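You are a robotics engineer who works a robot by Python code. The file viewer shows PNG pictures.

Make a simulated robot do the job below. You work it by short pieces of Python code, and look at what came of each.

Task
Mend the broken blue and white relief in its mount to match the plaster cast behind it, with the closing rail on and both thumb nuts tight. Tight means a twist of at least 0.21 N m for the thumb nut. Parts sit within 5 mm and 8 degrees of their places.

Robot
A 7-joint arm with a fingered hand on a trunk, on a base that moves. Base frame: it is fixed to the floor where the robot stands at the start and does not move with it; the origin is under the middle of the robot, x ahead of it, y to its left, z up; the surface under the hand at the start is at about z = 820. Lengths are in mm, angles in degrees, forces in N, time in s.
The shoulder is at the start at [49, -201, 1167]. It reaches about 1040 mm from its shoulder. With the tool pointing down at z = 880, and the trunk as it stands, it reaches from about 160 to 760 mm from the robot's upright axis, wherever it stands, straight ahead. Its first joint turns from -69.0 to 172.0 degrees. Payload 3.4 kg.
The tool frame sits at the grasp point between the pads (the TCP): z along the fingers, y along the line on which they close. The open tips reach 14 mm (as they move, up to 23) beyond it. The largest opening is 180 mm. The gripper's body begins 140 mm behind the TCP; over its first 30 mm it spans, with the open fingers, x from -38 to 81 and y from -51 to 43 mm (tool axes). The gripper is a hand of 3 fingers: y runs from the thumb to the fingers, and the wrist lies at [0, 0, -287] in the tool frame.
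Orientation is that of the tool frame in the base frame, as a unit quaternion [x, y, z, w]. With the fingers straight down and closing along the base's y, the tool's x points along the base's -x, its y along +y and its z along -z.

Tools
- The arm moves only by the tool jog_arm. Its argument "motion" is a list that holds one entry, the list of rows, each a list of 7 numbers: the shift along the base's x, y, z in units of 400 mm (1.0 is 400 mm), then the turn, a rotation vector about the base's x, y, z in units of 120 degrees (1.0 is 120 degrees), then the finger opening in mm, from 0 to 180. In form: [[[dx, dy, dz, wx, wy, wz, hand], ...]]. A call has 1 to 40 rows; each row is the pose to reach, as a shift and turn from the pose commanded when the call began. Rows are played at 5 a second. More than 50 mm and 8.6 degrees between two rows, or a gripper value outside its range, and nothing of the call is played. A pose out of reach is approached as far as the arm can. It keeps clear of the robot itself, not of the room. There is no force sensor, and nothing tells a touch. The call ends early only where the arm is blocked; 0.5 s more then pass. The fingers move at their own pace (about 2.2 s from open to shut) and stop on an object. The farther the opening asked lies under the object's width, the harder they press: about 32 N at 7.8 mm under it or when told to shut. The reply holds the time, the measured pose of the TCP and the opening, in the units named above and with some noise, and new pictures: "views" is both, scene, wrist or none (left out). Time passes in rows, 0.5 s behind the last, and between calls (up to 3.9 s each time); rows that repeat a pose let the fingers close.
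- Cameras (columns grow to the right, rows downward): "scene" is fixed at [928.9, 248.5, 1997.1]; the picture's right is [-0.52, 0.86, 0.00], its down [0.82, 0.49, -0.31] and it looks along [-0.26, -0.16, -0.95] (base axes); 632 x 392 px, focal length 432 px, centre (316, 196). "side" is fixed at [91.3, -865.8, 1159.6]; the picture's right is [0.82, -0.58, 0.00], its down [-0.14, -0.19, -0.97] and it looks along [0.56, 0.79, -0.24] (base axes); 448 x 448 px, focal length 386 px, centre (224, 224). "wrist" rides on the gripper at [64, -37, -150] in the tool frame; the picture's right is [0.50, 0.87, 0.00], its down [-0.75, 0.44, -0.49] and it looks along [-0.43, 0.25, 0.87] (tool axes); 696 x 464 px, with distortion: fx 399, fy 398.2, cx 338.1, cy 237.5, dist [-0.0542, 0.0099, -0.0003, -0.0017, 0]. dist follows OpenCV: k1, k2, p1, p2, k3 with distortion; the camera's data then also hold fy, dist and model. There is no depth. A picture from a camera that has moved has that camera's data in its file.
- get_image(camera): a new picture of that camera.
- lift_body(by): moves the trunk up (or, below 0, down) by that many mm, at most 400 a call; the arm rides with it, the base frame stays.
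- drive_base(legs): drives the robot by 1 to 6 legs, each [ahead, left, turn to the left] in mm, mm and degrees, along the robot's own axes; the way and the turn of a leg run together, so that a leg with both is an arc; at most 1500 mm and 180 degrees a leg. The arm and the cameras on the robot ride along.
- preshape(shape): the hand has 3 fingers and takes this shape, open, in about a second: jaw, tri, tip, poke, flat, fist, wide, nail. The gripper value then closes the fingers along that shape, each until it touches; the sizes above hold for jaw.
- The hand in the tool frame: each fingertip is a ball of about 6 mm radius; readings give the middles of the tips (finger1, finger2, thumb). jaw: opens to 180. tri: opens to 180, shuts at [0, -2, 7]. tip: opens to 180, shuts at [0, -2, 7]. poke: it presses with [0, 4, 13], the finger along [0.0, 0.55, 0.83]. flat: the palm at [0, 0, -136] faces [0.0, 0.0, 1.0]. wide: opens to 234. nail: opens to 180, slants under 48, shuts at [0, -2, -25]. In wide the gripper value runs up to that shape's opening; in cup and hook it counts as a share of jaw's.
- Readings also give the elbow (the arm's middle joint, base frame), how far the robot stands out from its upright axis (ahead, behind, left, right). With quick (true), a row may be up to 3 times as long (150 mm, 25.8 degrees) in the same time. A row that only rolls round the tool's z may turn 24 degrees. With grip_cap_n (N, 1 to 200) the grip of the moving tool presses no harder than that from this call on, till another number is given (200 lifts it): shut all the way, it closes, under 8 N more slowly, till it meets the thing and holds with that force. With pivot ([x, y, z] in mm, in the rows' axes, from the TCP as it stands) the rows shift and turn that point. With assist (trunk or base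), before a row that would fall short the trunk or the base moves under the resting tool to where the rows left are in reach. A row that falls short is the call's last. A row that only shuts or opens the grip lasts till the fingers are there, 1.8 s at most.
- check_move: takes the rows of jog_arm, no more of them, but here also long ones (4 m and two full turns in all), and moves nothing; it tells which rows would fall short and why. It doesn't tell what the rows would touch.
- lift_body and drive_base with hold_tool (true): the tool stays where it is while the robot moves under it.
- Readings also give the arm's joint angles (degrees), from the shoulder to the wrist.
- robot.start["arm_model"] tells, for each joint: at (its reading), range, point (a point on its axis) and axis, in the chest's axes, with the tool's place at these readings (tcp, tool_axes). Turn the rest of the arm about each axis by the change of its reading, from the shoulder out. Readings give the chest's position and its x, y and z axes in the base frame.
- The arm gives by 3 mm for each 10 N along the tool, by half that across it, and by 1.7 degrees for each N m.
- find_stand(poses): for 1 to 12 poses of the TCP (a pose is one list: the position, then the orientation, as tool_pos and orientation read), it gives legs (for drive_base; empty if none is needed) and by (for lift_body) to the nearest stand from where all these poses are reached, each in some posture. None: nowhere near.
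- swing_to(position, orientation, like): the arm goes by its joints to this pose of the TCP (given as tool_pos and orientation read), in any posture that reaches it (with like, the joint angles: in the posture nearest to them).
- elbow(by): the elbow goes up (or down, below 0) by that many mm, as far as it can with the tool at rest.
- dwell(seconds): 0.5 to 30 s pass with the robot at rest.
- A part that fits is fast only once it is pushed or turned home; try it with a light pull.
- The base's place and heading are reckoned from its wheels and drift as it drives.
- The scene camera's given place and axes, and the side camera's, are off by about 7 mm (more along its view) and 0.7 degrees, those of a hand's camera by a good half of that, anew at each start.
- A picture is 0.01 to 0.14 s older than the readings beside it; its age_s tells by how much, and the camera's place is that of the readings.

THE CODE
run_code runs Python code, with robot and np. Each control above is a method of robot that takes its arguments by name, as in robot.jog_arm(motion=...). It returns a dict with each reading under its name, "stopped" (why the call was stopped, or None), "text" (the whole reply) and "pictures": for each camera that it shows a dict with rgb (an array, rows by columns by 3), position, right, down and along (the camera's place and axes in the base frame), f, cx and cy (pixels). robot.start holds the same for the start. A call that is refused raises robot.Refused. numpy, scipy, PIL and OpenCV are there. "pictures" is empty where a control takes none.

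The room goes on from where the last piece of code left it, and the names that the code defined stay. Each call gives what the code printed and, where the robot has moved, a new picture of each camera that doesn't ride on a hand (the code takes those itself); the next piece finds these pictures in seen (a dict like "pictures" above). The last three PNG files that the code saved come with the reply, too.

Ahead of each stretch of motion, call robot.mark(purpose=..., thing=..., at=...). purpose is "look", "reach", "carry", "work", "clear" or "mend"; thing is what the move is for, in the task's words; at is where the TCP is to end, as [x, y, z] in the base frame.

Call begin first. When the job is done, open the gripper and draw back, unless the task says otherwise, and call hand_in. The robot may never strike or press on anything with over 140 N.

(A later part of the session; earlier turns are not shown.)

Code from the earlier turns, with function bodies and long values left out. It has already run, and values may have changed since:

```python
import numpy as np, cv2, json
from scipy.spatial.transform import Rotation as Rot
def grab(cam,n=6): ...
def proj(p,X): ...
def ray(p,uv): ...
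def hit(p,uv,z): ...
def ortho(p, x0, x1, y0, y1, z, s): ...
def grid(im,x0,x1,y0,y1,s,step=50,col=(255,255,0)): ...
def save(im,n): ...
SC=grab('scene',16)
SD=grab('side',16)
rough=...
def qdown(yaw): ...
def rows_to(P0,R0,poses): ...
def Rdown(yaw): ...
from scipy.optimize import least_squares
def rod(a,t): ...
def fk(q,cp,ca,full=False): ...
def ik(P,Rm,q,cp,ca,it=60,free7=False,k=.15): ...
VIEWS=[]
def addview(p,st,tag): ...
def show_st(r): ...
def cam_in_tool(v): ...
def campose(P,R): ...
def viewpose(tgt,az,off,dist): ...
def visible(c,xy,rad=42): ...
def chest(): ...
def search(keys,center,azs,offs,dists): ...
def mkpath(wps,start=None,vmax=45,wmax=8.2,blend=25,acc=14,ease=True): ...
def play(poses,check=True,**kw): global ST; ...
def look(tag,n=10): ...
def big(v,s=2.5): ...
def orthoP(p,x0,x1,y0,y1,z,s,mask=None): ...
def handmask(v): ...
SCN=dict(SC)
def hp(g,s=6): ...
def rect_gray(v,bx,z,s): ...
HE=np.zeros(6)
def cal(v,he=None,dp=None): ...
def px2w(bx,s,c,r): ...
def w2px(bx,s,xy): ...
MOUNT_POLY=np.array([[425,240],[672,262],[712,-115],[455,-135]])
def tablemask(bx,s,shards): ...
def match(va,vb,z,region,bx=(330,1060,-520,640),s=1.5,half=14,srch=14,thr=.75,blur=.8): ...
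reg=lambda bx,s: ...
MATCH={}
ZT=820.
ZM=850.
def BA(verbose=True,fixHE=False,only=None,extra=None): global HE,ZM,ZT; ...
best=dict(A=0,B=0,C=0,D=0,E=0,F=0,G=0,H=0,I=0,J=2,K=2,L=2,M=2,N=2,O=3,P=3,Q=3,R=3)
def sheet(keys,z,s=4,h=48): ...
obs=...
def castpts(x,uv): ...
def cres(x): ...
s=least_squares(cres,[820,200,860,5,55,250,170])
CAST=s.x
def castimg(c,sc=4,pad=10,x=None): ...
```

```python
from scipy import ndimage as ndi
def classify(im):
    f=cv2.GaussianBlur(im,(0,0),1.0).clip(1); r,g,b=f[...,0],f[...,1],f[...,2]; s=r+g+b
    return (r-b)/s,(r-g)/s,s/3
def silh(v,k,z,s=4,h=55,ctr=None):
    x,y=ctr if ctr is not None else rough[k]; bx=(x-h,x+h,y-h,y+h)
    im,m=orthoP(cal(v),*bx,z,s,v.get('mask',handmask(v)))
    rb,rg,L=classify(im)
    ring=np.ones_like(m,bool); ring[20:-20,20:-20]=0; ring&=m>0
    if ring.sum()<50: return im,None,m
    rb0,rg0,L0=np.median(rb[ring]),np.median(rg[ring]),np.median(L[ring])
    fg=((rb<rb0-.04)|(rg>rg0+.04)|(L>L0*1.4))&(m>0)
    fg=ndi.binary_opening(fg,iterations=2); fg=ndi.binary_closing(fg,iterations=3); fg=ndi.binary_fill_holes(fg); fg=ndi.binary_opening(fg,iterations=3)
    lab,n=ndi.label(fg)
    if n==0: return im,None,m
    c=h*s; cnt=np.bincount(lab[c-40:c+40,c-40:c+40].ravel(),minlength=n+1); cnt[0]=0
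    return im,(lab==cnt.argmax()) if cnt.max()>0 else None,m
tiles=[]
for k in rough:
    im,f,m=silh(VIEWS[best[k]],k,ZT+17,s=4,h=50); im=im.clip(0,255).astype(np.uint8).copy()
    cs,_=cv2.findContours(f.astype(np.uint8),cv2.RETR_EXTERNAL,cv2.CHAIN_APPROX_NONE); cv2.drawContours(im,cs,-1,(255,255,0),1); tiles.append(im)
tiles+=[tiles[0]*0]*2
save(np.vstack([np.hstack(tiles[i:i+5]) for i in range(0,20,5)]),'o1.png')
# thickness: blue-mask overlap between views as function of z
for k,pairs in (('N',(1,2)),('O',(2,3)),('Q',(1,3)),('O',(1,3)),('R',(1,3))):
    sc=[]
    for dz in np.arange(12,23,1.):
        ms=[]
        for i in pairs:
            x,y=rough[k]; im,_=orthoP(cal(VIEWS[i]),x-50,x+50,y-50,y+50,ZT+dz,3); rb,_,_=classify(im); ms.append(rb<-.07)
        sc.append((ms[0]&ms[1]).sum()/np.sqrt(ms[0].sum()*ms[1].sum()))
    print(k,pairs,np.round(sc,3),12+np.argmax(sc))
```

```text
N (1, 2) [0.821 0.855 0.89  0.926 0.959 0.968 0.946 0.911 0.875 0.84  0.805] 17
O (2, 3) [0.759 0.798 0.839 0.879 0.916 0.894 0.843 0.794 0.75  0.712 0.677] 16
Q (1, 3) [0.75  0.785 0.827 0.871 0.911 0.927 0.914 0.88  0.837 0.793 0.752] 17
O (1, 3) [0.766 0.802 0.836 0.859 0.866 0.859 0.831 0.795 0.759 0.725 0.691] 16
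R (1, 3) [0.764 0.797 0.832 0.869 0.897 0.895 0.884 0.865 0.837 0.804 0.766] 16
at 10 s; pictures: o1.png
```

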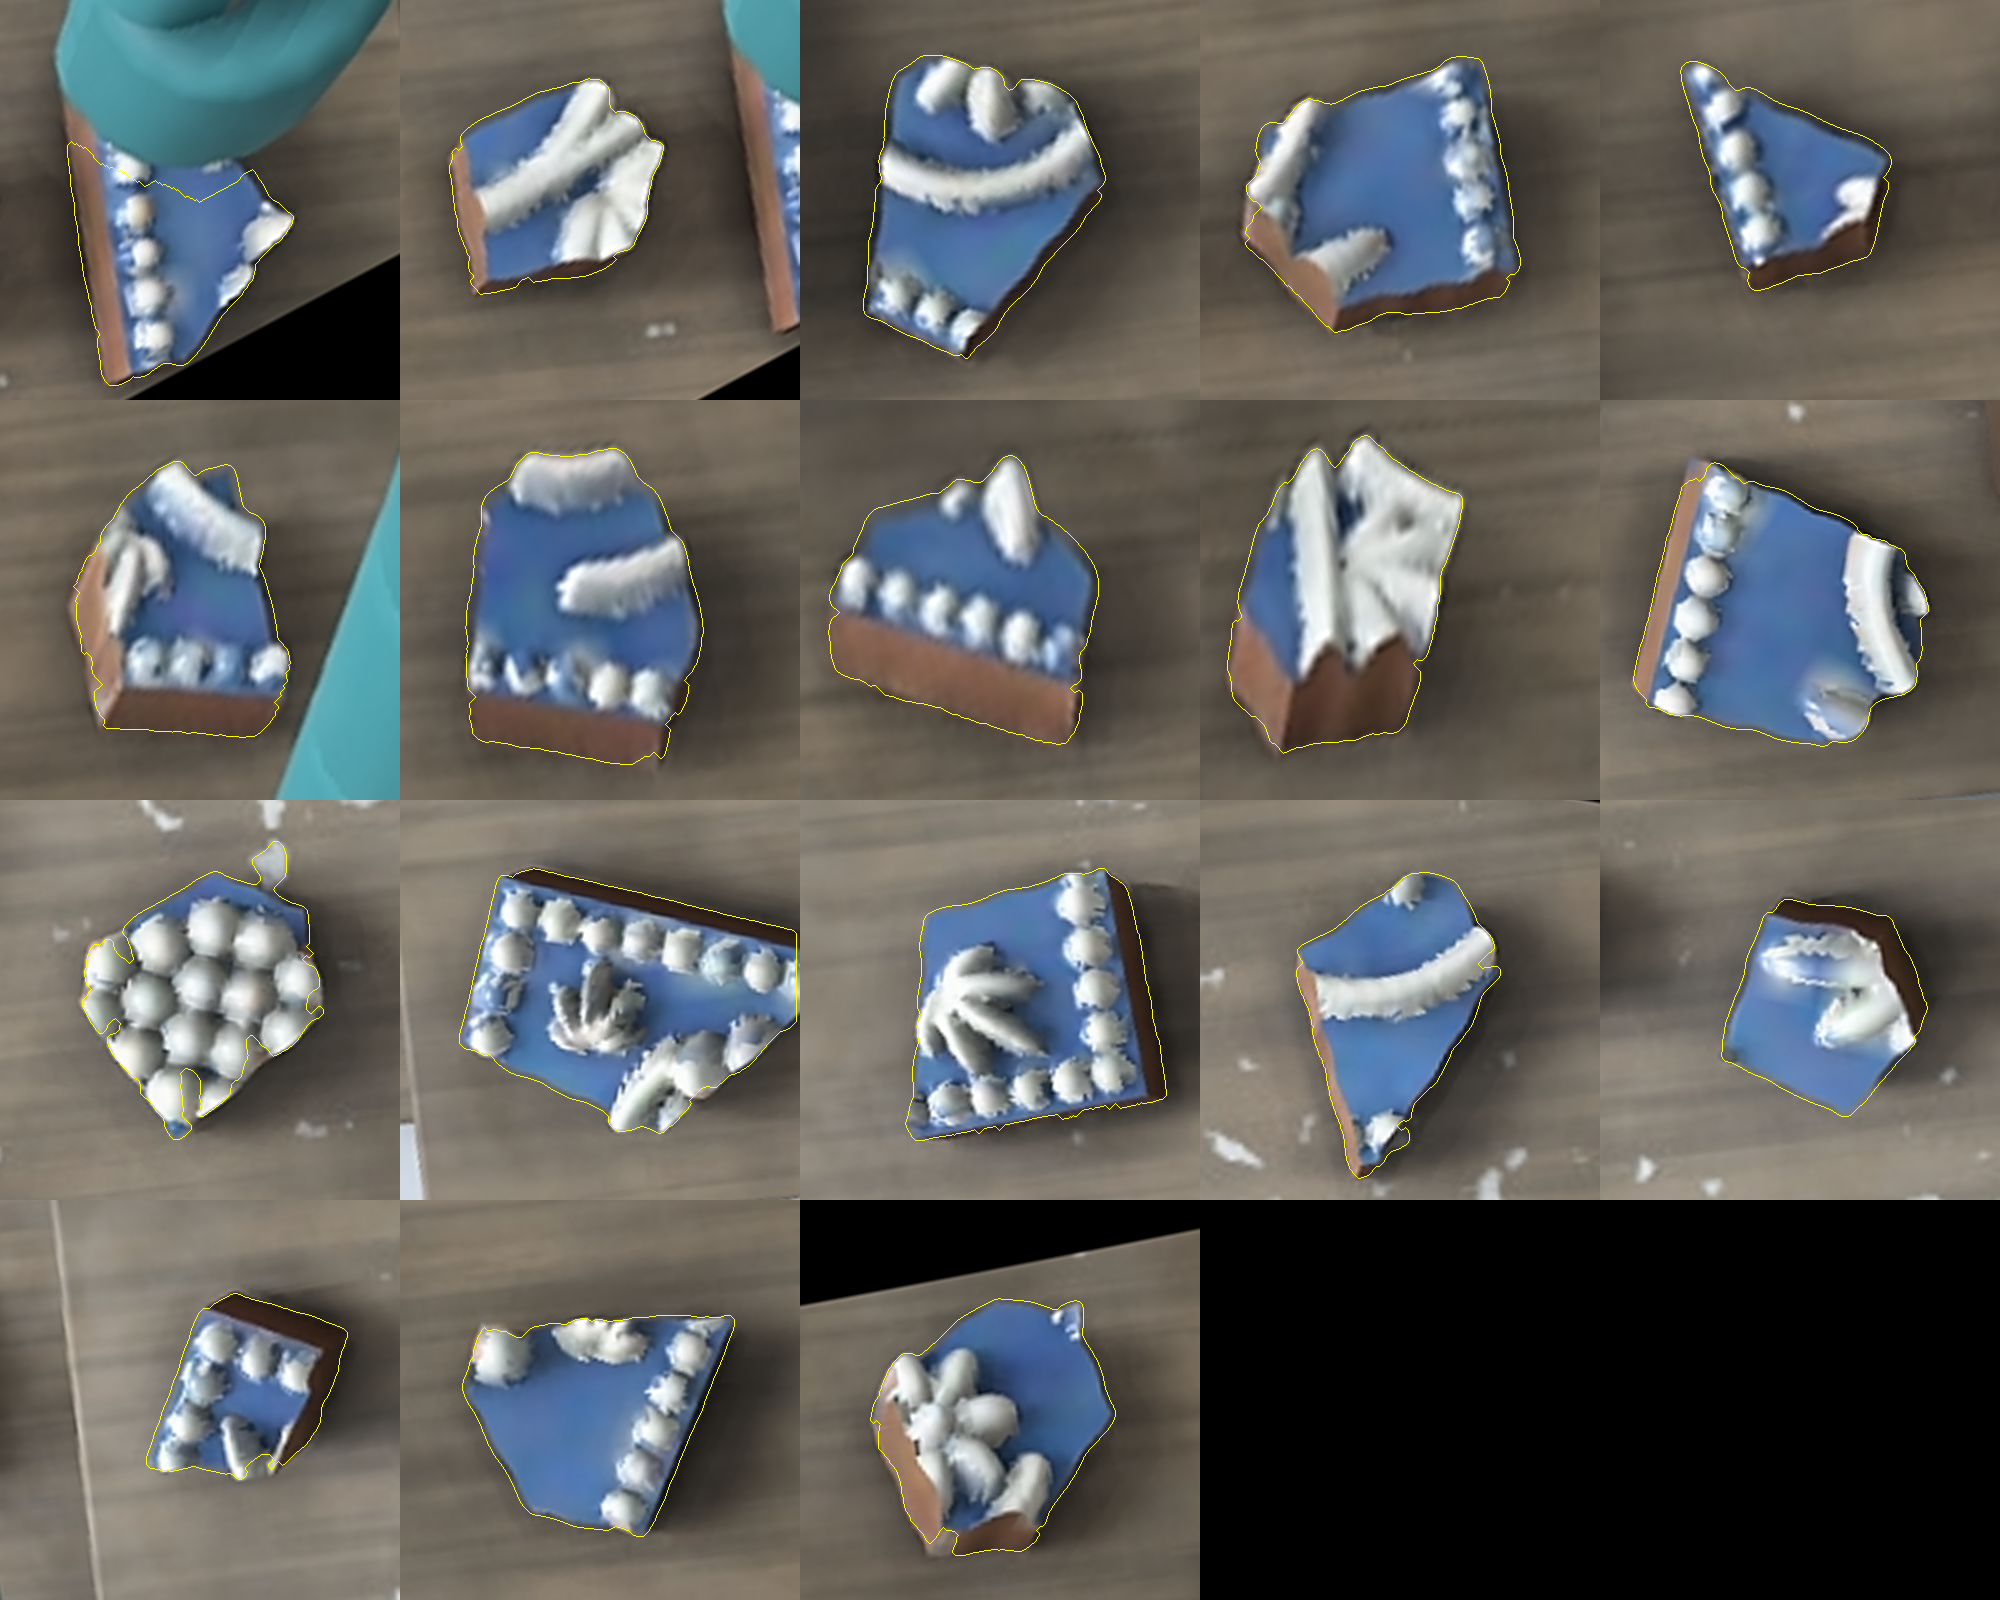

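```python
TH=16.3
# traced top-level outlines in px of the last sheet (4 px/mm, 400 px tiles); first edge = border edge where there is one (counter-clockwise)
tr={'A':[(72,32),(130,375),(185,360),(215,312),(250,258),(275,218),(250,174),(200,110),(140,30)],
'B':[(62,140),(72,195),(86,274),(140,262),(205,252),(232,230),(255,150),(190,88),(120,108)],
'C':[(68,312),(166,352),(215,272),(300,178),(275,112),(205,85),(125,60),(96,75),(82,170)],
'D':[(316,266),(276,62),(190,92),(110,112),(62,130),(52,200),(90,250),(130,304),(190,286),(250,272)],
'E':[(82,68),(150,268),(210,245),(270,218),(286,162),(200,115)],
'F':[(122,284),(282,292),(258,180),(238,125),(230,68),(175,85),(120,135),(102,165),(112,220)],
'G':[(72,294),(268,320),(300,222),(268,150),(228,72),(125,72),(86,102),(80,190)],
'H':[(32,212),(280,280),(296,178),(230,108),(200,90),(72,116)],
'I':[(44,208),(94,274),(160,272),(222,250),(248,140),(165,80),(72,112)],
'J':[(106,62),(52,300),(140,325),(245,335),(300,282),(320,205),(290,148),(200,108)],
'K':[(214,74),(90,152),(86,200),(180,338),(250,268),(318,205),(305,112)],
'L':[(418,150),(102,78),(62,242),(130,280),(205,316),(255,322),(330,265),(405,205)],
'M':[(110,332),(338,292),(304,72),(215,96),(128,116),(120,220)],
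'N':[(100,150),(135,265),(160,362),(176,360),(235,255),(290,165),(255,86),(218,76),(160,118)],
'O':[(168,114),(125,256),(246,314),(310,236),(272,142)],
'P':[(320,152),(205,108),(150,263),(215,268),(275,262),(300,210)],
'Q':[(246,332),(332,120),(200,122),(86,135),(66,186),(132,308)],
'R':[(200,102),(130,148),(85,190),(105,260),(148,328),(232,316),(312,214),(272,112)]}
def area(p): x,y=np.asarray(p).T; return .5*np.sum(x*np.roll(y,-1)-np.roll(x,-1)*y)
def cen(p):
    x,y=np.asarray(p).T; c=x*np.roll(y,-1)-np.roll(x,-1)*y; return np.array([((x+np.roll(x,-1))*c).sum(),((y+np.roll(y,-1))*c).sum()])/(3*c.sum())
def R2(a): a=np.radians(a); return np.array([[np.cos(a),-np.sin(a)],[np.sin(a),np.cos(a)]])
def T2(pose,p): return np.asarray(p)@R2(pose[2]).T+np.asarray(pose[:2])
def inv2(pose): return np.r_[-R2(-pose[2])@np.asarray(pose[:2]),-pose[2]]
def mul2(a,b): return np.r_[T2(a,np.asarray(b[:2])),a[2]+b[2]]
def t2w(k,p): p=np.asarray(p,float); return np.stack([rough[k][0]+50-p[...,1]/4,rough[k][1]+50-p[...,0]/4],-1)
OUTW={k:t2w(k,p) for k,p in tr.items()}
print({k:int(area(p)) for k,p in OUTW.items()},sum(area(p) for p in OUTW.values()),252*168)
def two(a0,a1,b0,b1,anchor=0):
    a0,a1,b0,b1=map(lambda q:np.asarray(q,float),(a0,a1,b0,b1)); ang=np.degrees(np.arctan2(*(b1-b0)[::-1])-np.arctan2(*(a1-a0)[::-1]))
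    return np.r_[b0-R2(ang)@a0,ang]
W,H=252.,168.
SOL={}  # world(start) -> relief coords
def edge(k,b0,d): SOL[k]=two(OUTW[k][0],OUTW[k][1],b0,np.add(b0,d)); return T2(SOL[k],OUTW[k][1])
p=edge('M',(0,58),(0,-1)); p=edge('G',(56,0),(1,0)); p=edge('H',p+[.5,0],(1,0)); p=edge('Q',p+[.5,0],(1,0)); print(p)
SOL['A']=two(OUTW['A'][0],OUTW['A'][1],(W,0),(W,1))
p=edge('L',(W,H-81),(0,1))
SOL['P']=two(OUTW['P'][1],OUTW['P'][2],(0,H),(0,0))
p=edge('F',(0,H-41.5),(0,-1)); p=edge('C',p,(0,-1)); print(p)
SOL['J']=two(OUTW['J'][1],OUTW['J'][0],(31,H),(99,H)); SOL['D']=two(OUTW['D'][1],OUTW['D'][0],(92.5,H),(199,H)); SOL['E']=two(OUTW['E'][1],OUTW['E'][0],(145,H),(299,H))
SOL['N']=two(t2w('N',(160,362)),t2w('N',(290,165)),(208,168),(165,135))
SOL['R']=two(t2w('R',(130,222)),t2w('R',(228,275)),(69,85.3),(92,72))
SOL['K']=two(t2w('K',(200,210)),t2w('K',(180,338)),(203,88),(235,88))
SOL['I']=two(t2w('I',(110,250)),t2w('I',(110,80)),(165,115),(128,80))
SOL['B']=two(t2w('B',(80,210)),t2w('B',(225,125)),(102,38),(130,70))
SOL['O']=two(t2w('O',(235,228)),t2w('O',(168,160)),(162,62),(169,39))
def sprite(k,pose,s,pad,view=None,z=None):
    U,Vv=np.meshgrid((np.arange(int((W+2*pad)*s))+.5)/s-pad,H+pad-(np.arange(int((H+2*pad)*s))+.5)/s)
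    xy=T2(inv2(pose),np.stack([U,Vv],-1)); c=cal(VIEWS[best[k] if view is None else view])
    uv=proj(c,np.dstack([xy,np.full(U.shape,ZT+TH+1 if z is None else z)])).astype(np.float32)
    return cv2.remap(c['rgb'],uv[...,0],uv[...,1],cv2.INTER_CUBIC)
def r2px(p,s,pad): p=np.asarray(p,float); return np.stack([(p[...,0]+pad)*s-.5,(H+pad-p[...,1])*s-.5],-1)
def assembly(s=6,pad=10,lines=True):
    im=np.zeros((int((H+2*pad)*s),int((W+2*pad)*s),3),np.float32)
    for k,pose in SOL.items():
        m=np.zeros(im.shape[:2],np.uint8); cv2.fillPoly(m,[r2px(T2(pose,OUTW[k]),s,pad).round().astype(np.int32)],1); im[m>0]=sprite(k,pose,s,pad)[m>0]
    im=im.clip(0,255).astype(np.uint8)
    for k,pose in SOL.items():
        q=T2(pose,OUTW[k])
        if lines: cv2.polylines(im,[r2px(q,s,pad).round().astype(np.int32)],True,(255,255,0),1)
        cv2.putText(im,k,tuple(r2px(cen(q),s,pad).astype(int)),0,1,(255,0,0),2)
    return im
save(assembly(),'o1.png')
```

```text
{'A': 2482, 'B': 1576, 'C': 2723, 'D': 2689, 'E': 1314, 'F': 1755, 'G': 2801, 'H': 2032, 'I': 1798, 'J': 3088, 'K': 2333, 'L': 3473, 'M': 2759, 'N': 1844, 'O': 1477, 'P': 1095, 'Q': 2399, 'R': 2175} 39820.53125 42336
[227.91249742   0.        ]
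[ 0.         59.98779397]
at 10 s; pictures: o1.png
```

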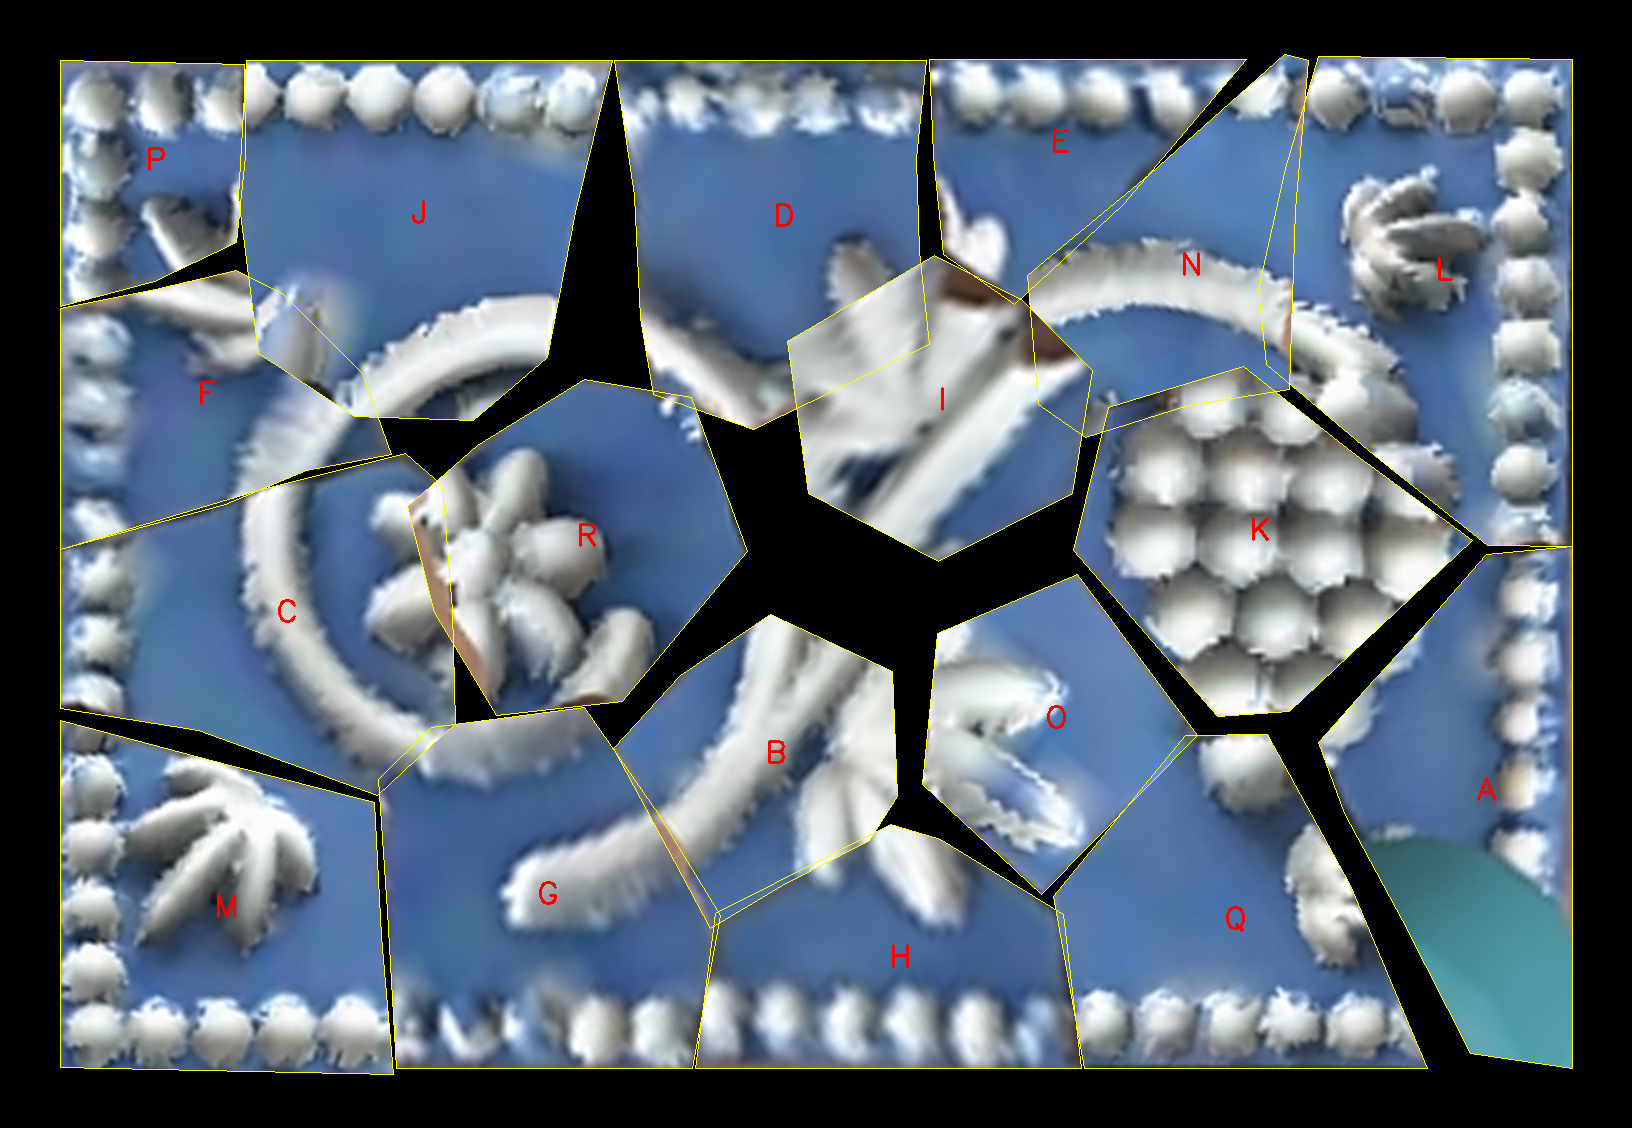

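```python
SOL['E']=two(OUTW['E'][1],OUTW['E'][0],(31,H),(299,H))
SOL['N']=two(t2w('N',(160,362)),t2w('N',(290,165)),(94,168),(51,135))
SOL['D']=two(OUTW['D'][1],OUTW['D'][0],(95,H),(199,H))
SOL['J']=two(OUTW['J'][1],OUTW['J'][0],(148,H),(299,H))
SOL['I']=mul2([-7,-7,0],SOL['I'])
def resamp(p,d=2.):
    p=np.asarray(p,float); q=np.vstack([p,p[:1]]); L=np.r_[0,np.cumsum(np.linalg.norm(np.diff(q,axis=0),axis=1))]; t=np.linspace(0,L[-1],int(L[-1]/d),endpoint=False)
    return np.stack([np.interp(t,L,q[:,0]),np.interp(t,L,q[:,1])],1)
def sdist(poly,pts):
    a=np.asarray(poly); b=np.roll(a,-1,0); d=b-a; pts=np.asarray(pts); w=pts[:,None]-a[None]
    t=np.clip((w*d).sum(-1)/np.maximum((d*d).sum(-1),1e-9),0,1); D=np.linalg.norm(w-t[...,None]*d,axis=-1).min(1)
    c=((a[None,:,1]>pts[:,None,1])!=(b[None,:,1]>pts[:,None,1]))&(pts[:,None,0]<a[None,:,0]+(pts[:,None,1]-a[None,:,1])*d[None,:,0]/np.where(d[:,1]==0,1e-12,d[:,1])[None])
    return np.where(c.sum(1)%2==1,-D,D)
def fitpuzzle(gap=1.,fs=2.,freeWH=False):
    global W,H
    ks=list(SOL); C={k:cen(OUTW[k]) for k in ks}; S={k:resamp(OUTW[k],2.5) for k in ks}
    x0=np.concatenate([np.r_[T2(SOL[k],C[k]),SOL[k][2]] for k in ks]+[[W,H]])
    nb={k:[j for j in ks if j!=k and sdist(T2(SOL[j],OUTW[j]),T2(SOL[k],S[k])).min()<15] for k in ks}
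    def poses(x): return {k:np.r_[x[3*i:3*i+2]-R2(x[3*i+2])@C[k],x[3*i+2]] for i,k in enumerate(ks)}
    def res(x):
        ps=poses(x); w,h=x[-2:]; P={k:T2(ps[k],OUTW[k]) for k in ks}; out=[]
        for k in ks:
            q=T2(ps[k],S[k]); d=np.min([q[:,0],w-q[:,0],q[:,1],h-q[:,1]],0)
            dn=np.min([sdist(P[j],q) for j in nb[k]],0)-gap
            out.append(np.where(d<dn,d*1.5,dn))
        out.append((x[-2:]-[W,H])*(.05 if freeWH else 100))
        return np.concatenate(out)
    from scipy.sparse import lil_matrix
    n=[len(S[k]) for k in ks]; sp=lil_matrix((sum(n)+2,len(x0))); r0=0
    for i,k in enumerate(ks):
        for j in [k]+nb[k]: jj=ks.index(j); sp[r0:r0+n[i],3*jj:3*jj+3]=1
        r0+=n[i]
    sp[:,-2:]=1
    s=least_squares(res,x0,loss='soft_l1',f_scale=fs,jac_sparsity=sp,max_nfev=60,diff_step=None); SOL.update(poses(s.x)); W,H=s.x[-2:]
    print('W,H',W,H,'median abs',np.median(np.abs(s.fun)),'rms',s.fun.std(),'mean',s.fun.mean())
fitpuzzle(1.,2.,True)
save(assembly(),'o1.png')
```

```text
W,H 246.540323369336 167.17479141608004 median abs 0.4645545615190728 rms 0.8634308703160313 mean 0.03372733756663824
at 10 s; pictures: o1.png
```

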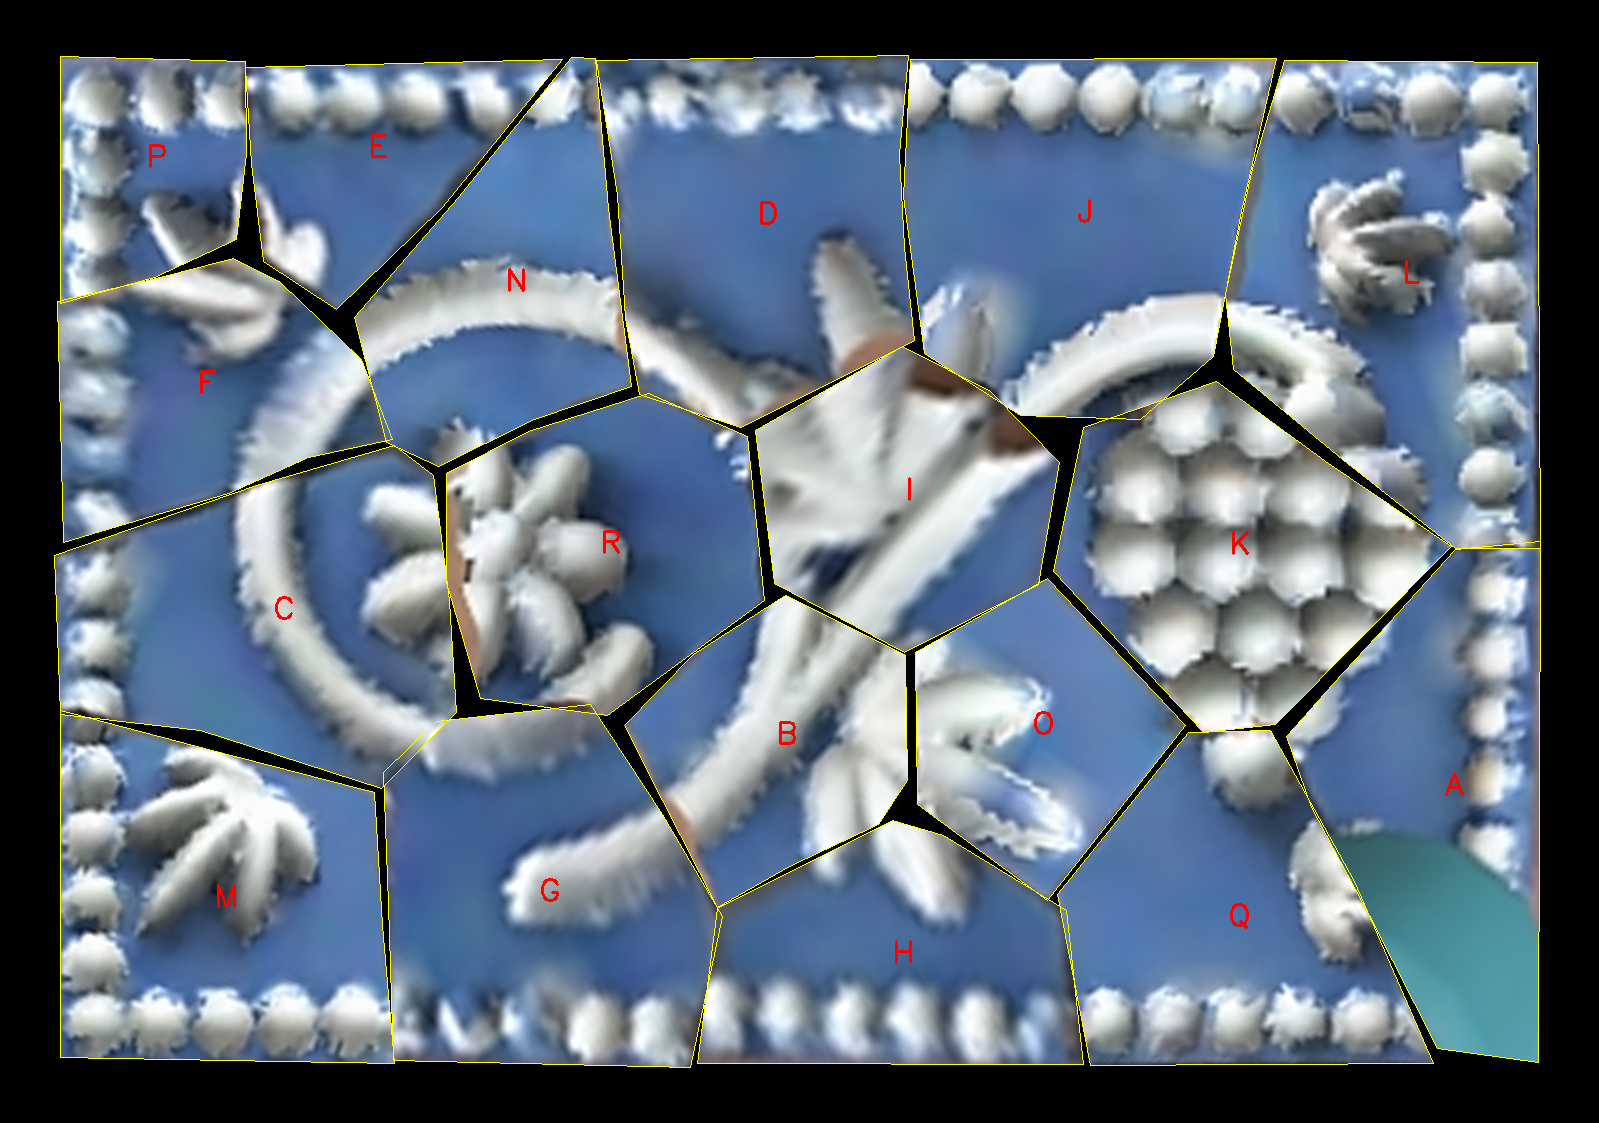

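```python
def tri(obs):
    A=np.zeros((3,3));b=np.zeros(3)
    for c,u in obs:
        d=ray(c,np.array(u,float)); d/=np.linalg.norm(d); Pm=np.eye(3)-np.outer(d,d); A+=Pm; b+=Pm@c['position']
    X=np.linalg.solve(A,b); return X,[float(np.linalg.norm(proj(c,X)-u).round(2)) for c,u in obs]
def q25(i,x,y): return cal(VIEWS[i]),np.array([x,y])/2.5-.3
print('back-left inner top',tri([q25(0,1325,884),q25(1,873,424)]))
print('rail hole L',tri([q25(0,1226,985),q25(1,731,596),q25(3,1391,620)]))
print('rail hole R',tri([q25(0,803,827),q25(1,191,82)]))
print('nut L top',tri([q25(0,1438,936),q25(1,1002,603),q25(3,1093,902)]))
print('mount back-left top',tri([q25(1,911,529),q25(3,1305,912)]))
print('mount front-left top',tri([q25(1,1359,158),q25(2,1453,593)]))
print('stud L tip',tri([q25(1,1298,155),q25(2,1520,489)]))
tl=[]
for i,c,hh in((0,(1075,400),45),(1,(1285,152),45),(1,(1002,600),45),(0,(1435,930),45),(0,(684,960),45),(3,(1090,898),60)):
    x,y=int(c[0]/2.5),int(c[1]/2.5); h=int(hh/2.5); tl.append(cv2.resize(VIEWS[i]['rgb'][y-h:y+h,x-h:x+h],(480,480),interpolation=cv2.INTER_CUBIC))
save(np.vstack([np.hstack(tl[:3]),np.hstack(tl[3:])]),'o1.png')
save(cv2.resize(SD['rgb'][215:290,95:310],None,fx=8,fy=8,interpolation=cv2.INTER_CUBIC)*1.4,'o2.png')
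```

```text
back-left inner top (array([647.46602304, 201.98535077, 858.14689541]), [0.05, 0.06])
rail hole L (array([761.22161738, 236.99791009, 833.43989004]), [0.08, 0.16, 0.27])
rail hole R (array([774.43850314, -67.08765402, 833.38477209]), [0.2, 0.31])
nut L top (array([657.24444255, 318.69353078, 840.07616445]), [0.15, 0.29, 0.35])
mount back-left top (array([666.75322778, 255.67965912, 848.37348595]), [0.35, 0.52])
mount front-left top (array([434.56339665, 233.49134955, 850.35255484]), [0.23, 0.28])
stud L tip (array([458.05602544, 215.0929227 , 860.23666896]), [2.25, 2.78])
at 10 s; pictures: o1.png, o2.png
```

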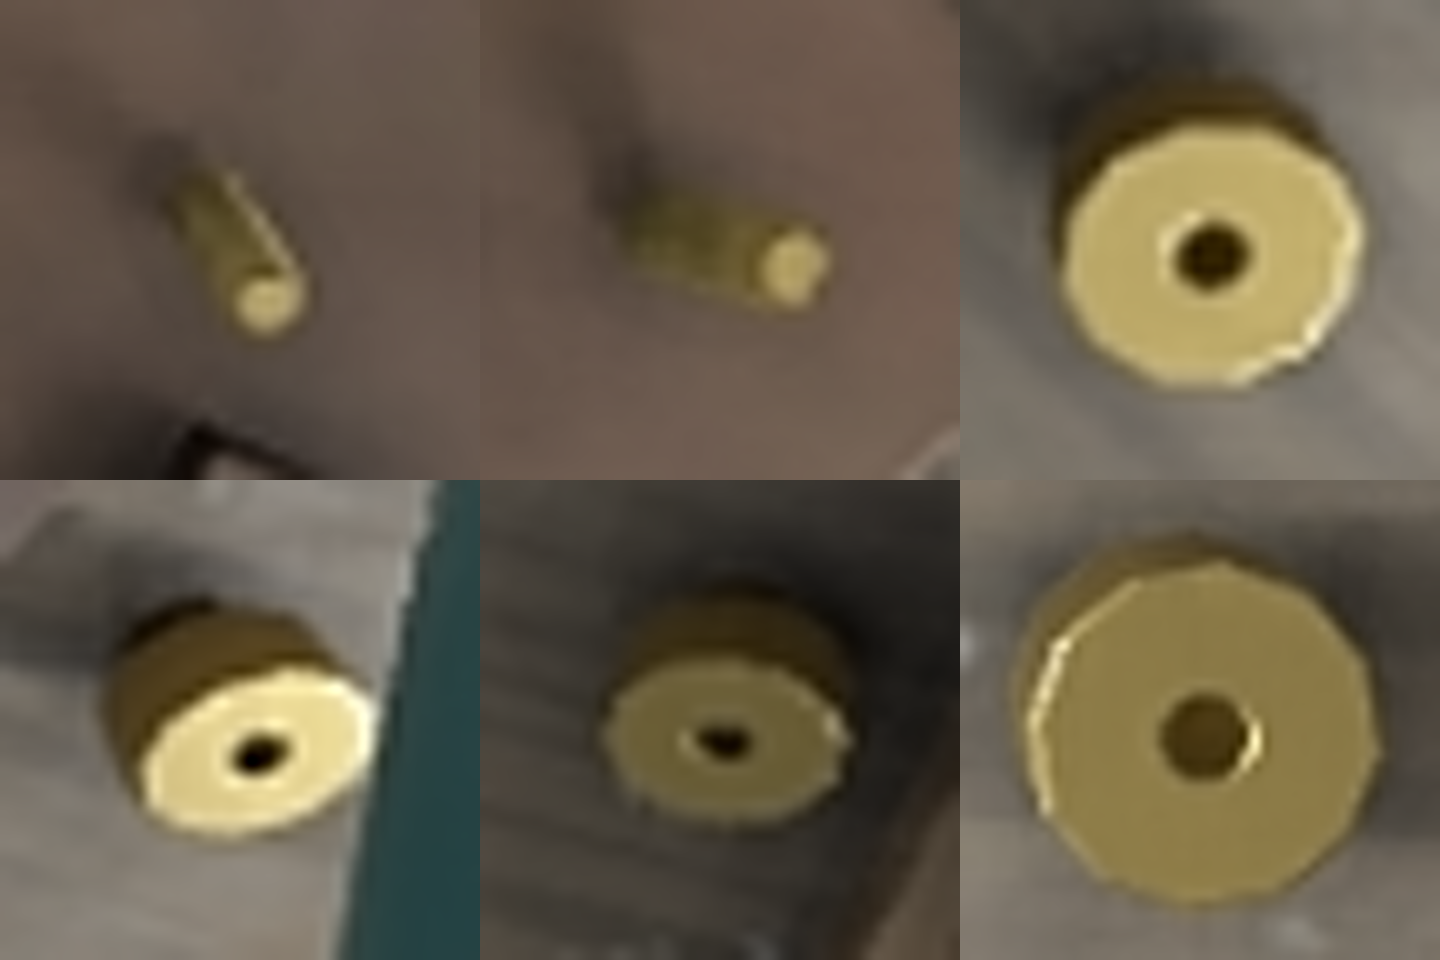

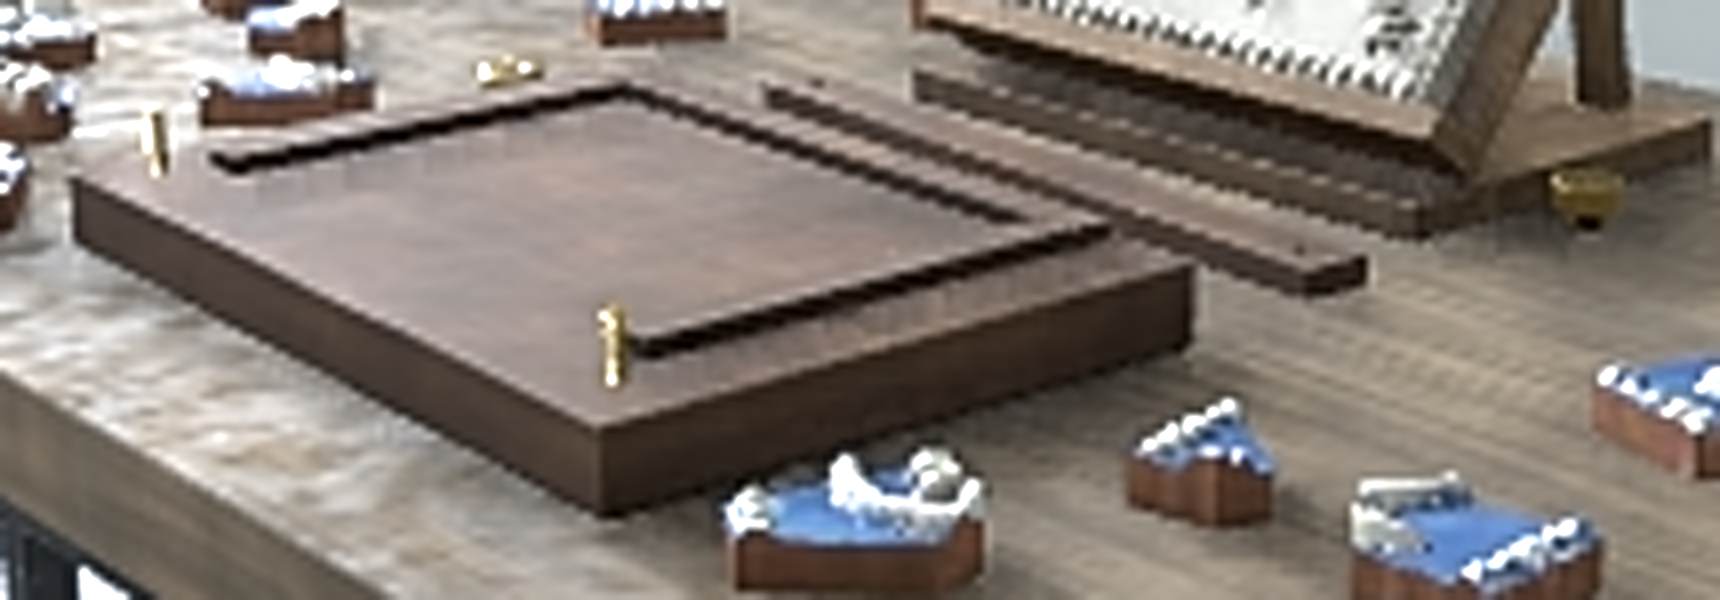

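```python
# mount frame: origin = back-left inner corner, a to the right, b forward (negative towards robot)
MNT=dict(x=647.5,y=202.,ang=-84.,zf=850.,hr=8.,wi=250.,rw=17.,lr=170.,ol=52.,orr=52.,ob=25.,of=208.)
def mount_edges(m):
    zf,zr=m['zf'],m['zf']+m['hr']; w=m['wi']; rw=m['rw']; L=m['lr']
    E={'Lin':((0,-L+4,zr),(0,-4,zr)),'Bin':((4,0,zr),(w-4,0,zr)),'Rin':((w,-4,zr),(w,-L+4,zr)),
       'Lout':((-rw,-L+4,zr),(-rw,rw-4,zr)),'Bout':((-rw+4,rw,zr),(w+rw-4,rw,zr)),'Rout':((w+rw,rw-4,zr),(w+rw,-L+4,zr)),
       'Lend':((-rw+3,-L,zr),(-3,-L,zr)),'Rend':((w+3,-L,zr),(w+rw-3,-L,zr)),
       'OL':((-m['ol'],-m['of']+4,zf),(-m['ol'],m['ob']-4,zf)),'OR':((w+m['orr'],-m['of']+4,zf),(w+m['orr'],m['ob']-4,zf)),
       'OF':((-m['ol']+4,-m['of'],zf),(w+m['orr']-4,-m['of'],zf)),'OB1':((-m['ol']+4,m['ob'],zf),(-rw-8,m['ob'],zf)),'OB2':((w+rw+8,m['ob'],zf),(w+m['orr']-4,m['ob'],zf))}
    return {k:np.c_[T2([m['x'],m['y'],m['ang']],np.array(e)[:,:2]),np.array(e)[:,2]] for k,e in E.items()}
def draw_mount(v,s=2.5,m=None):
    im=big(v,s).clip(0,255).astype(np.uint8).copy(); c=cal(v)
    for k,e in mount_edges(m or MNT).items():
        X=e[0]+np.linspace(0,1,40)[:,None]*(e[1]-e[0]); d=X-c['position']; ok=(d@c['along']>0.55*np.linalg.norm(d,axis=1))
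        for u in ((proj(c,X[ok])+.5)*s-.5).round().astype(int): cv2.circle(im,tuple(u),1,(255,255,0),-1)
    return im
save(draw_mount(VIEWS[0]),'o1.png'); save(draw_mount(VIEWS[1]),'o2.png')
```

```text
at 10 s; pictures: o1.png, o2.png
```

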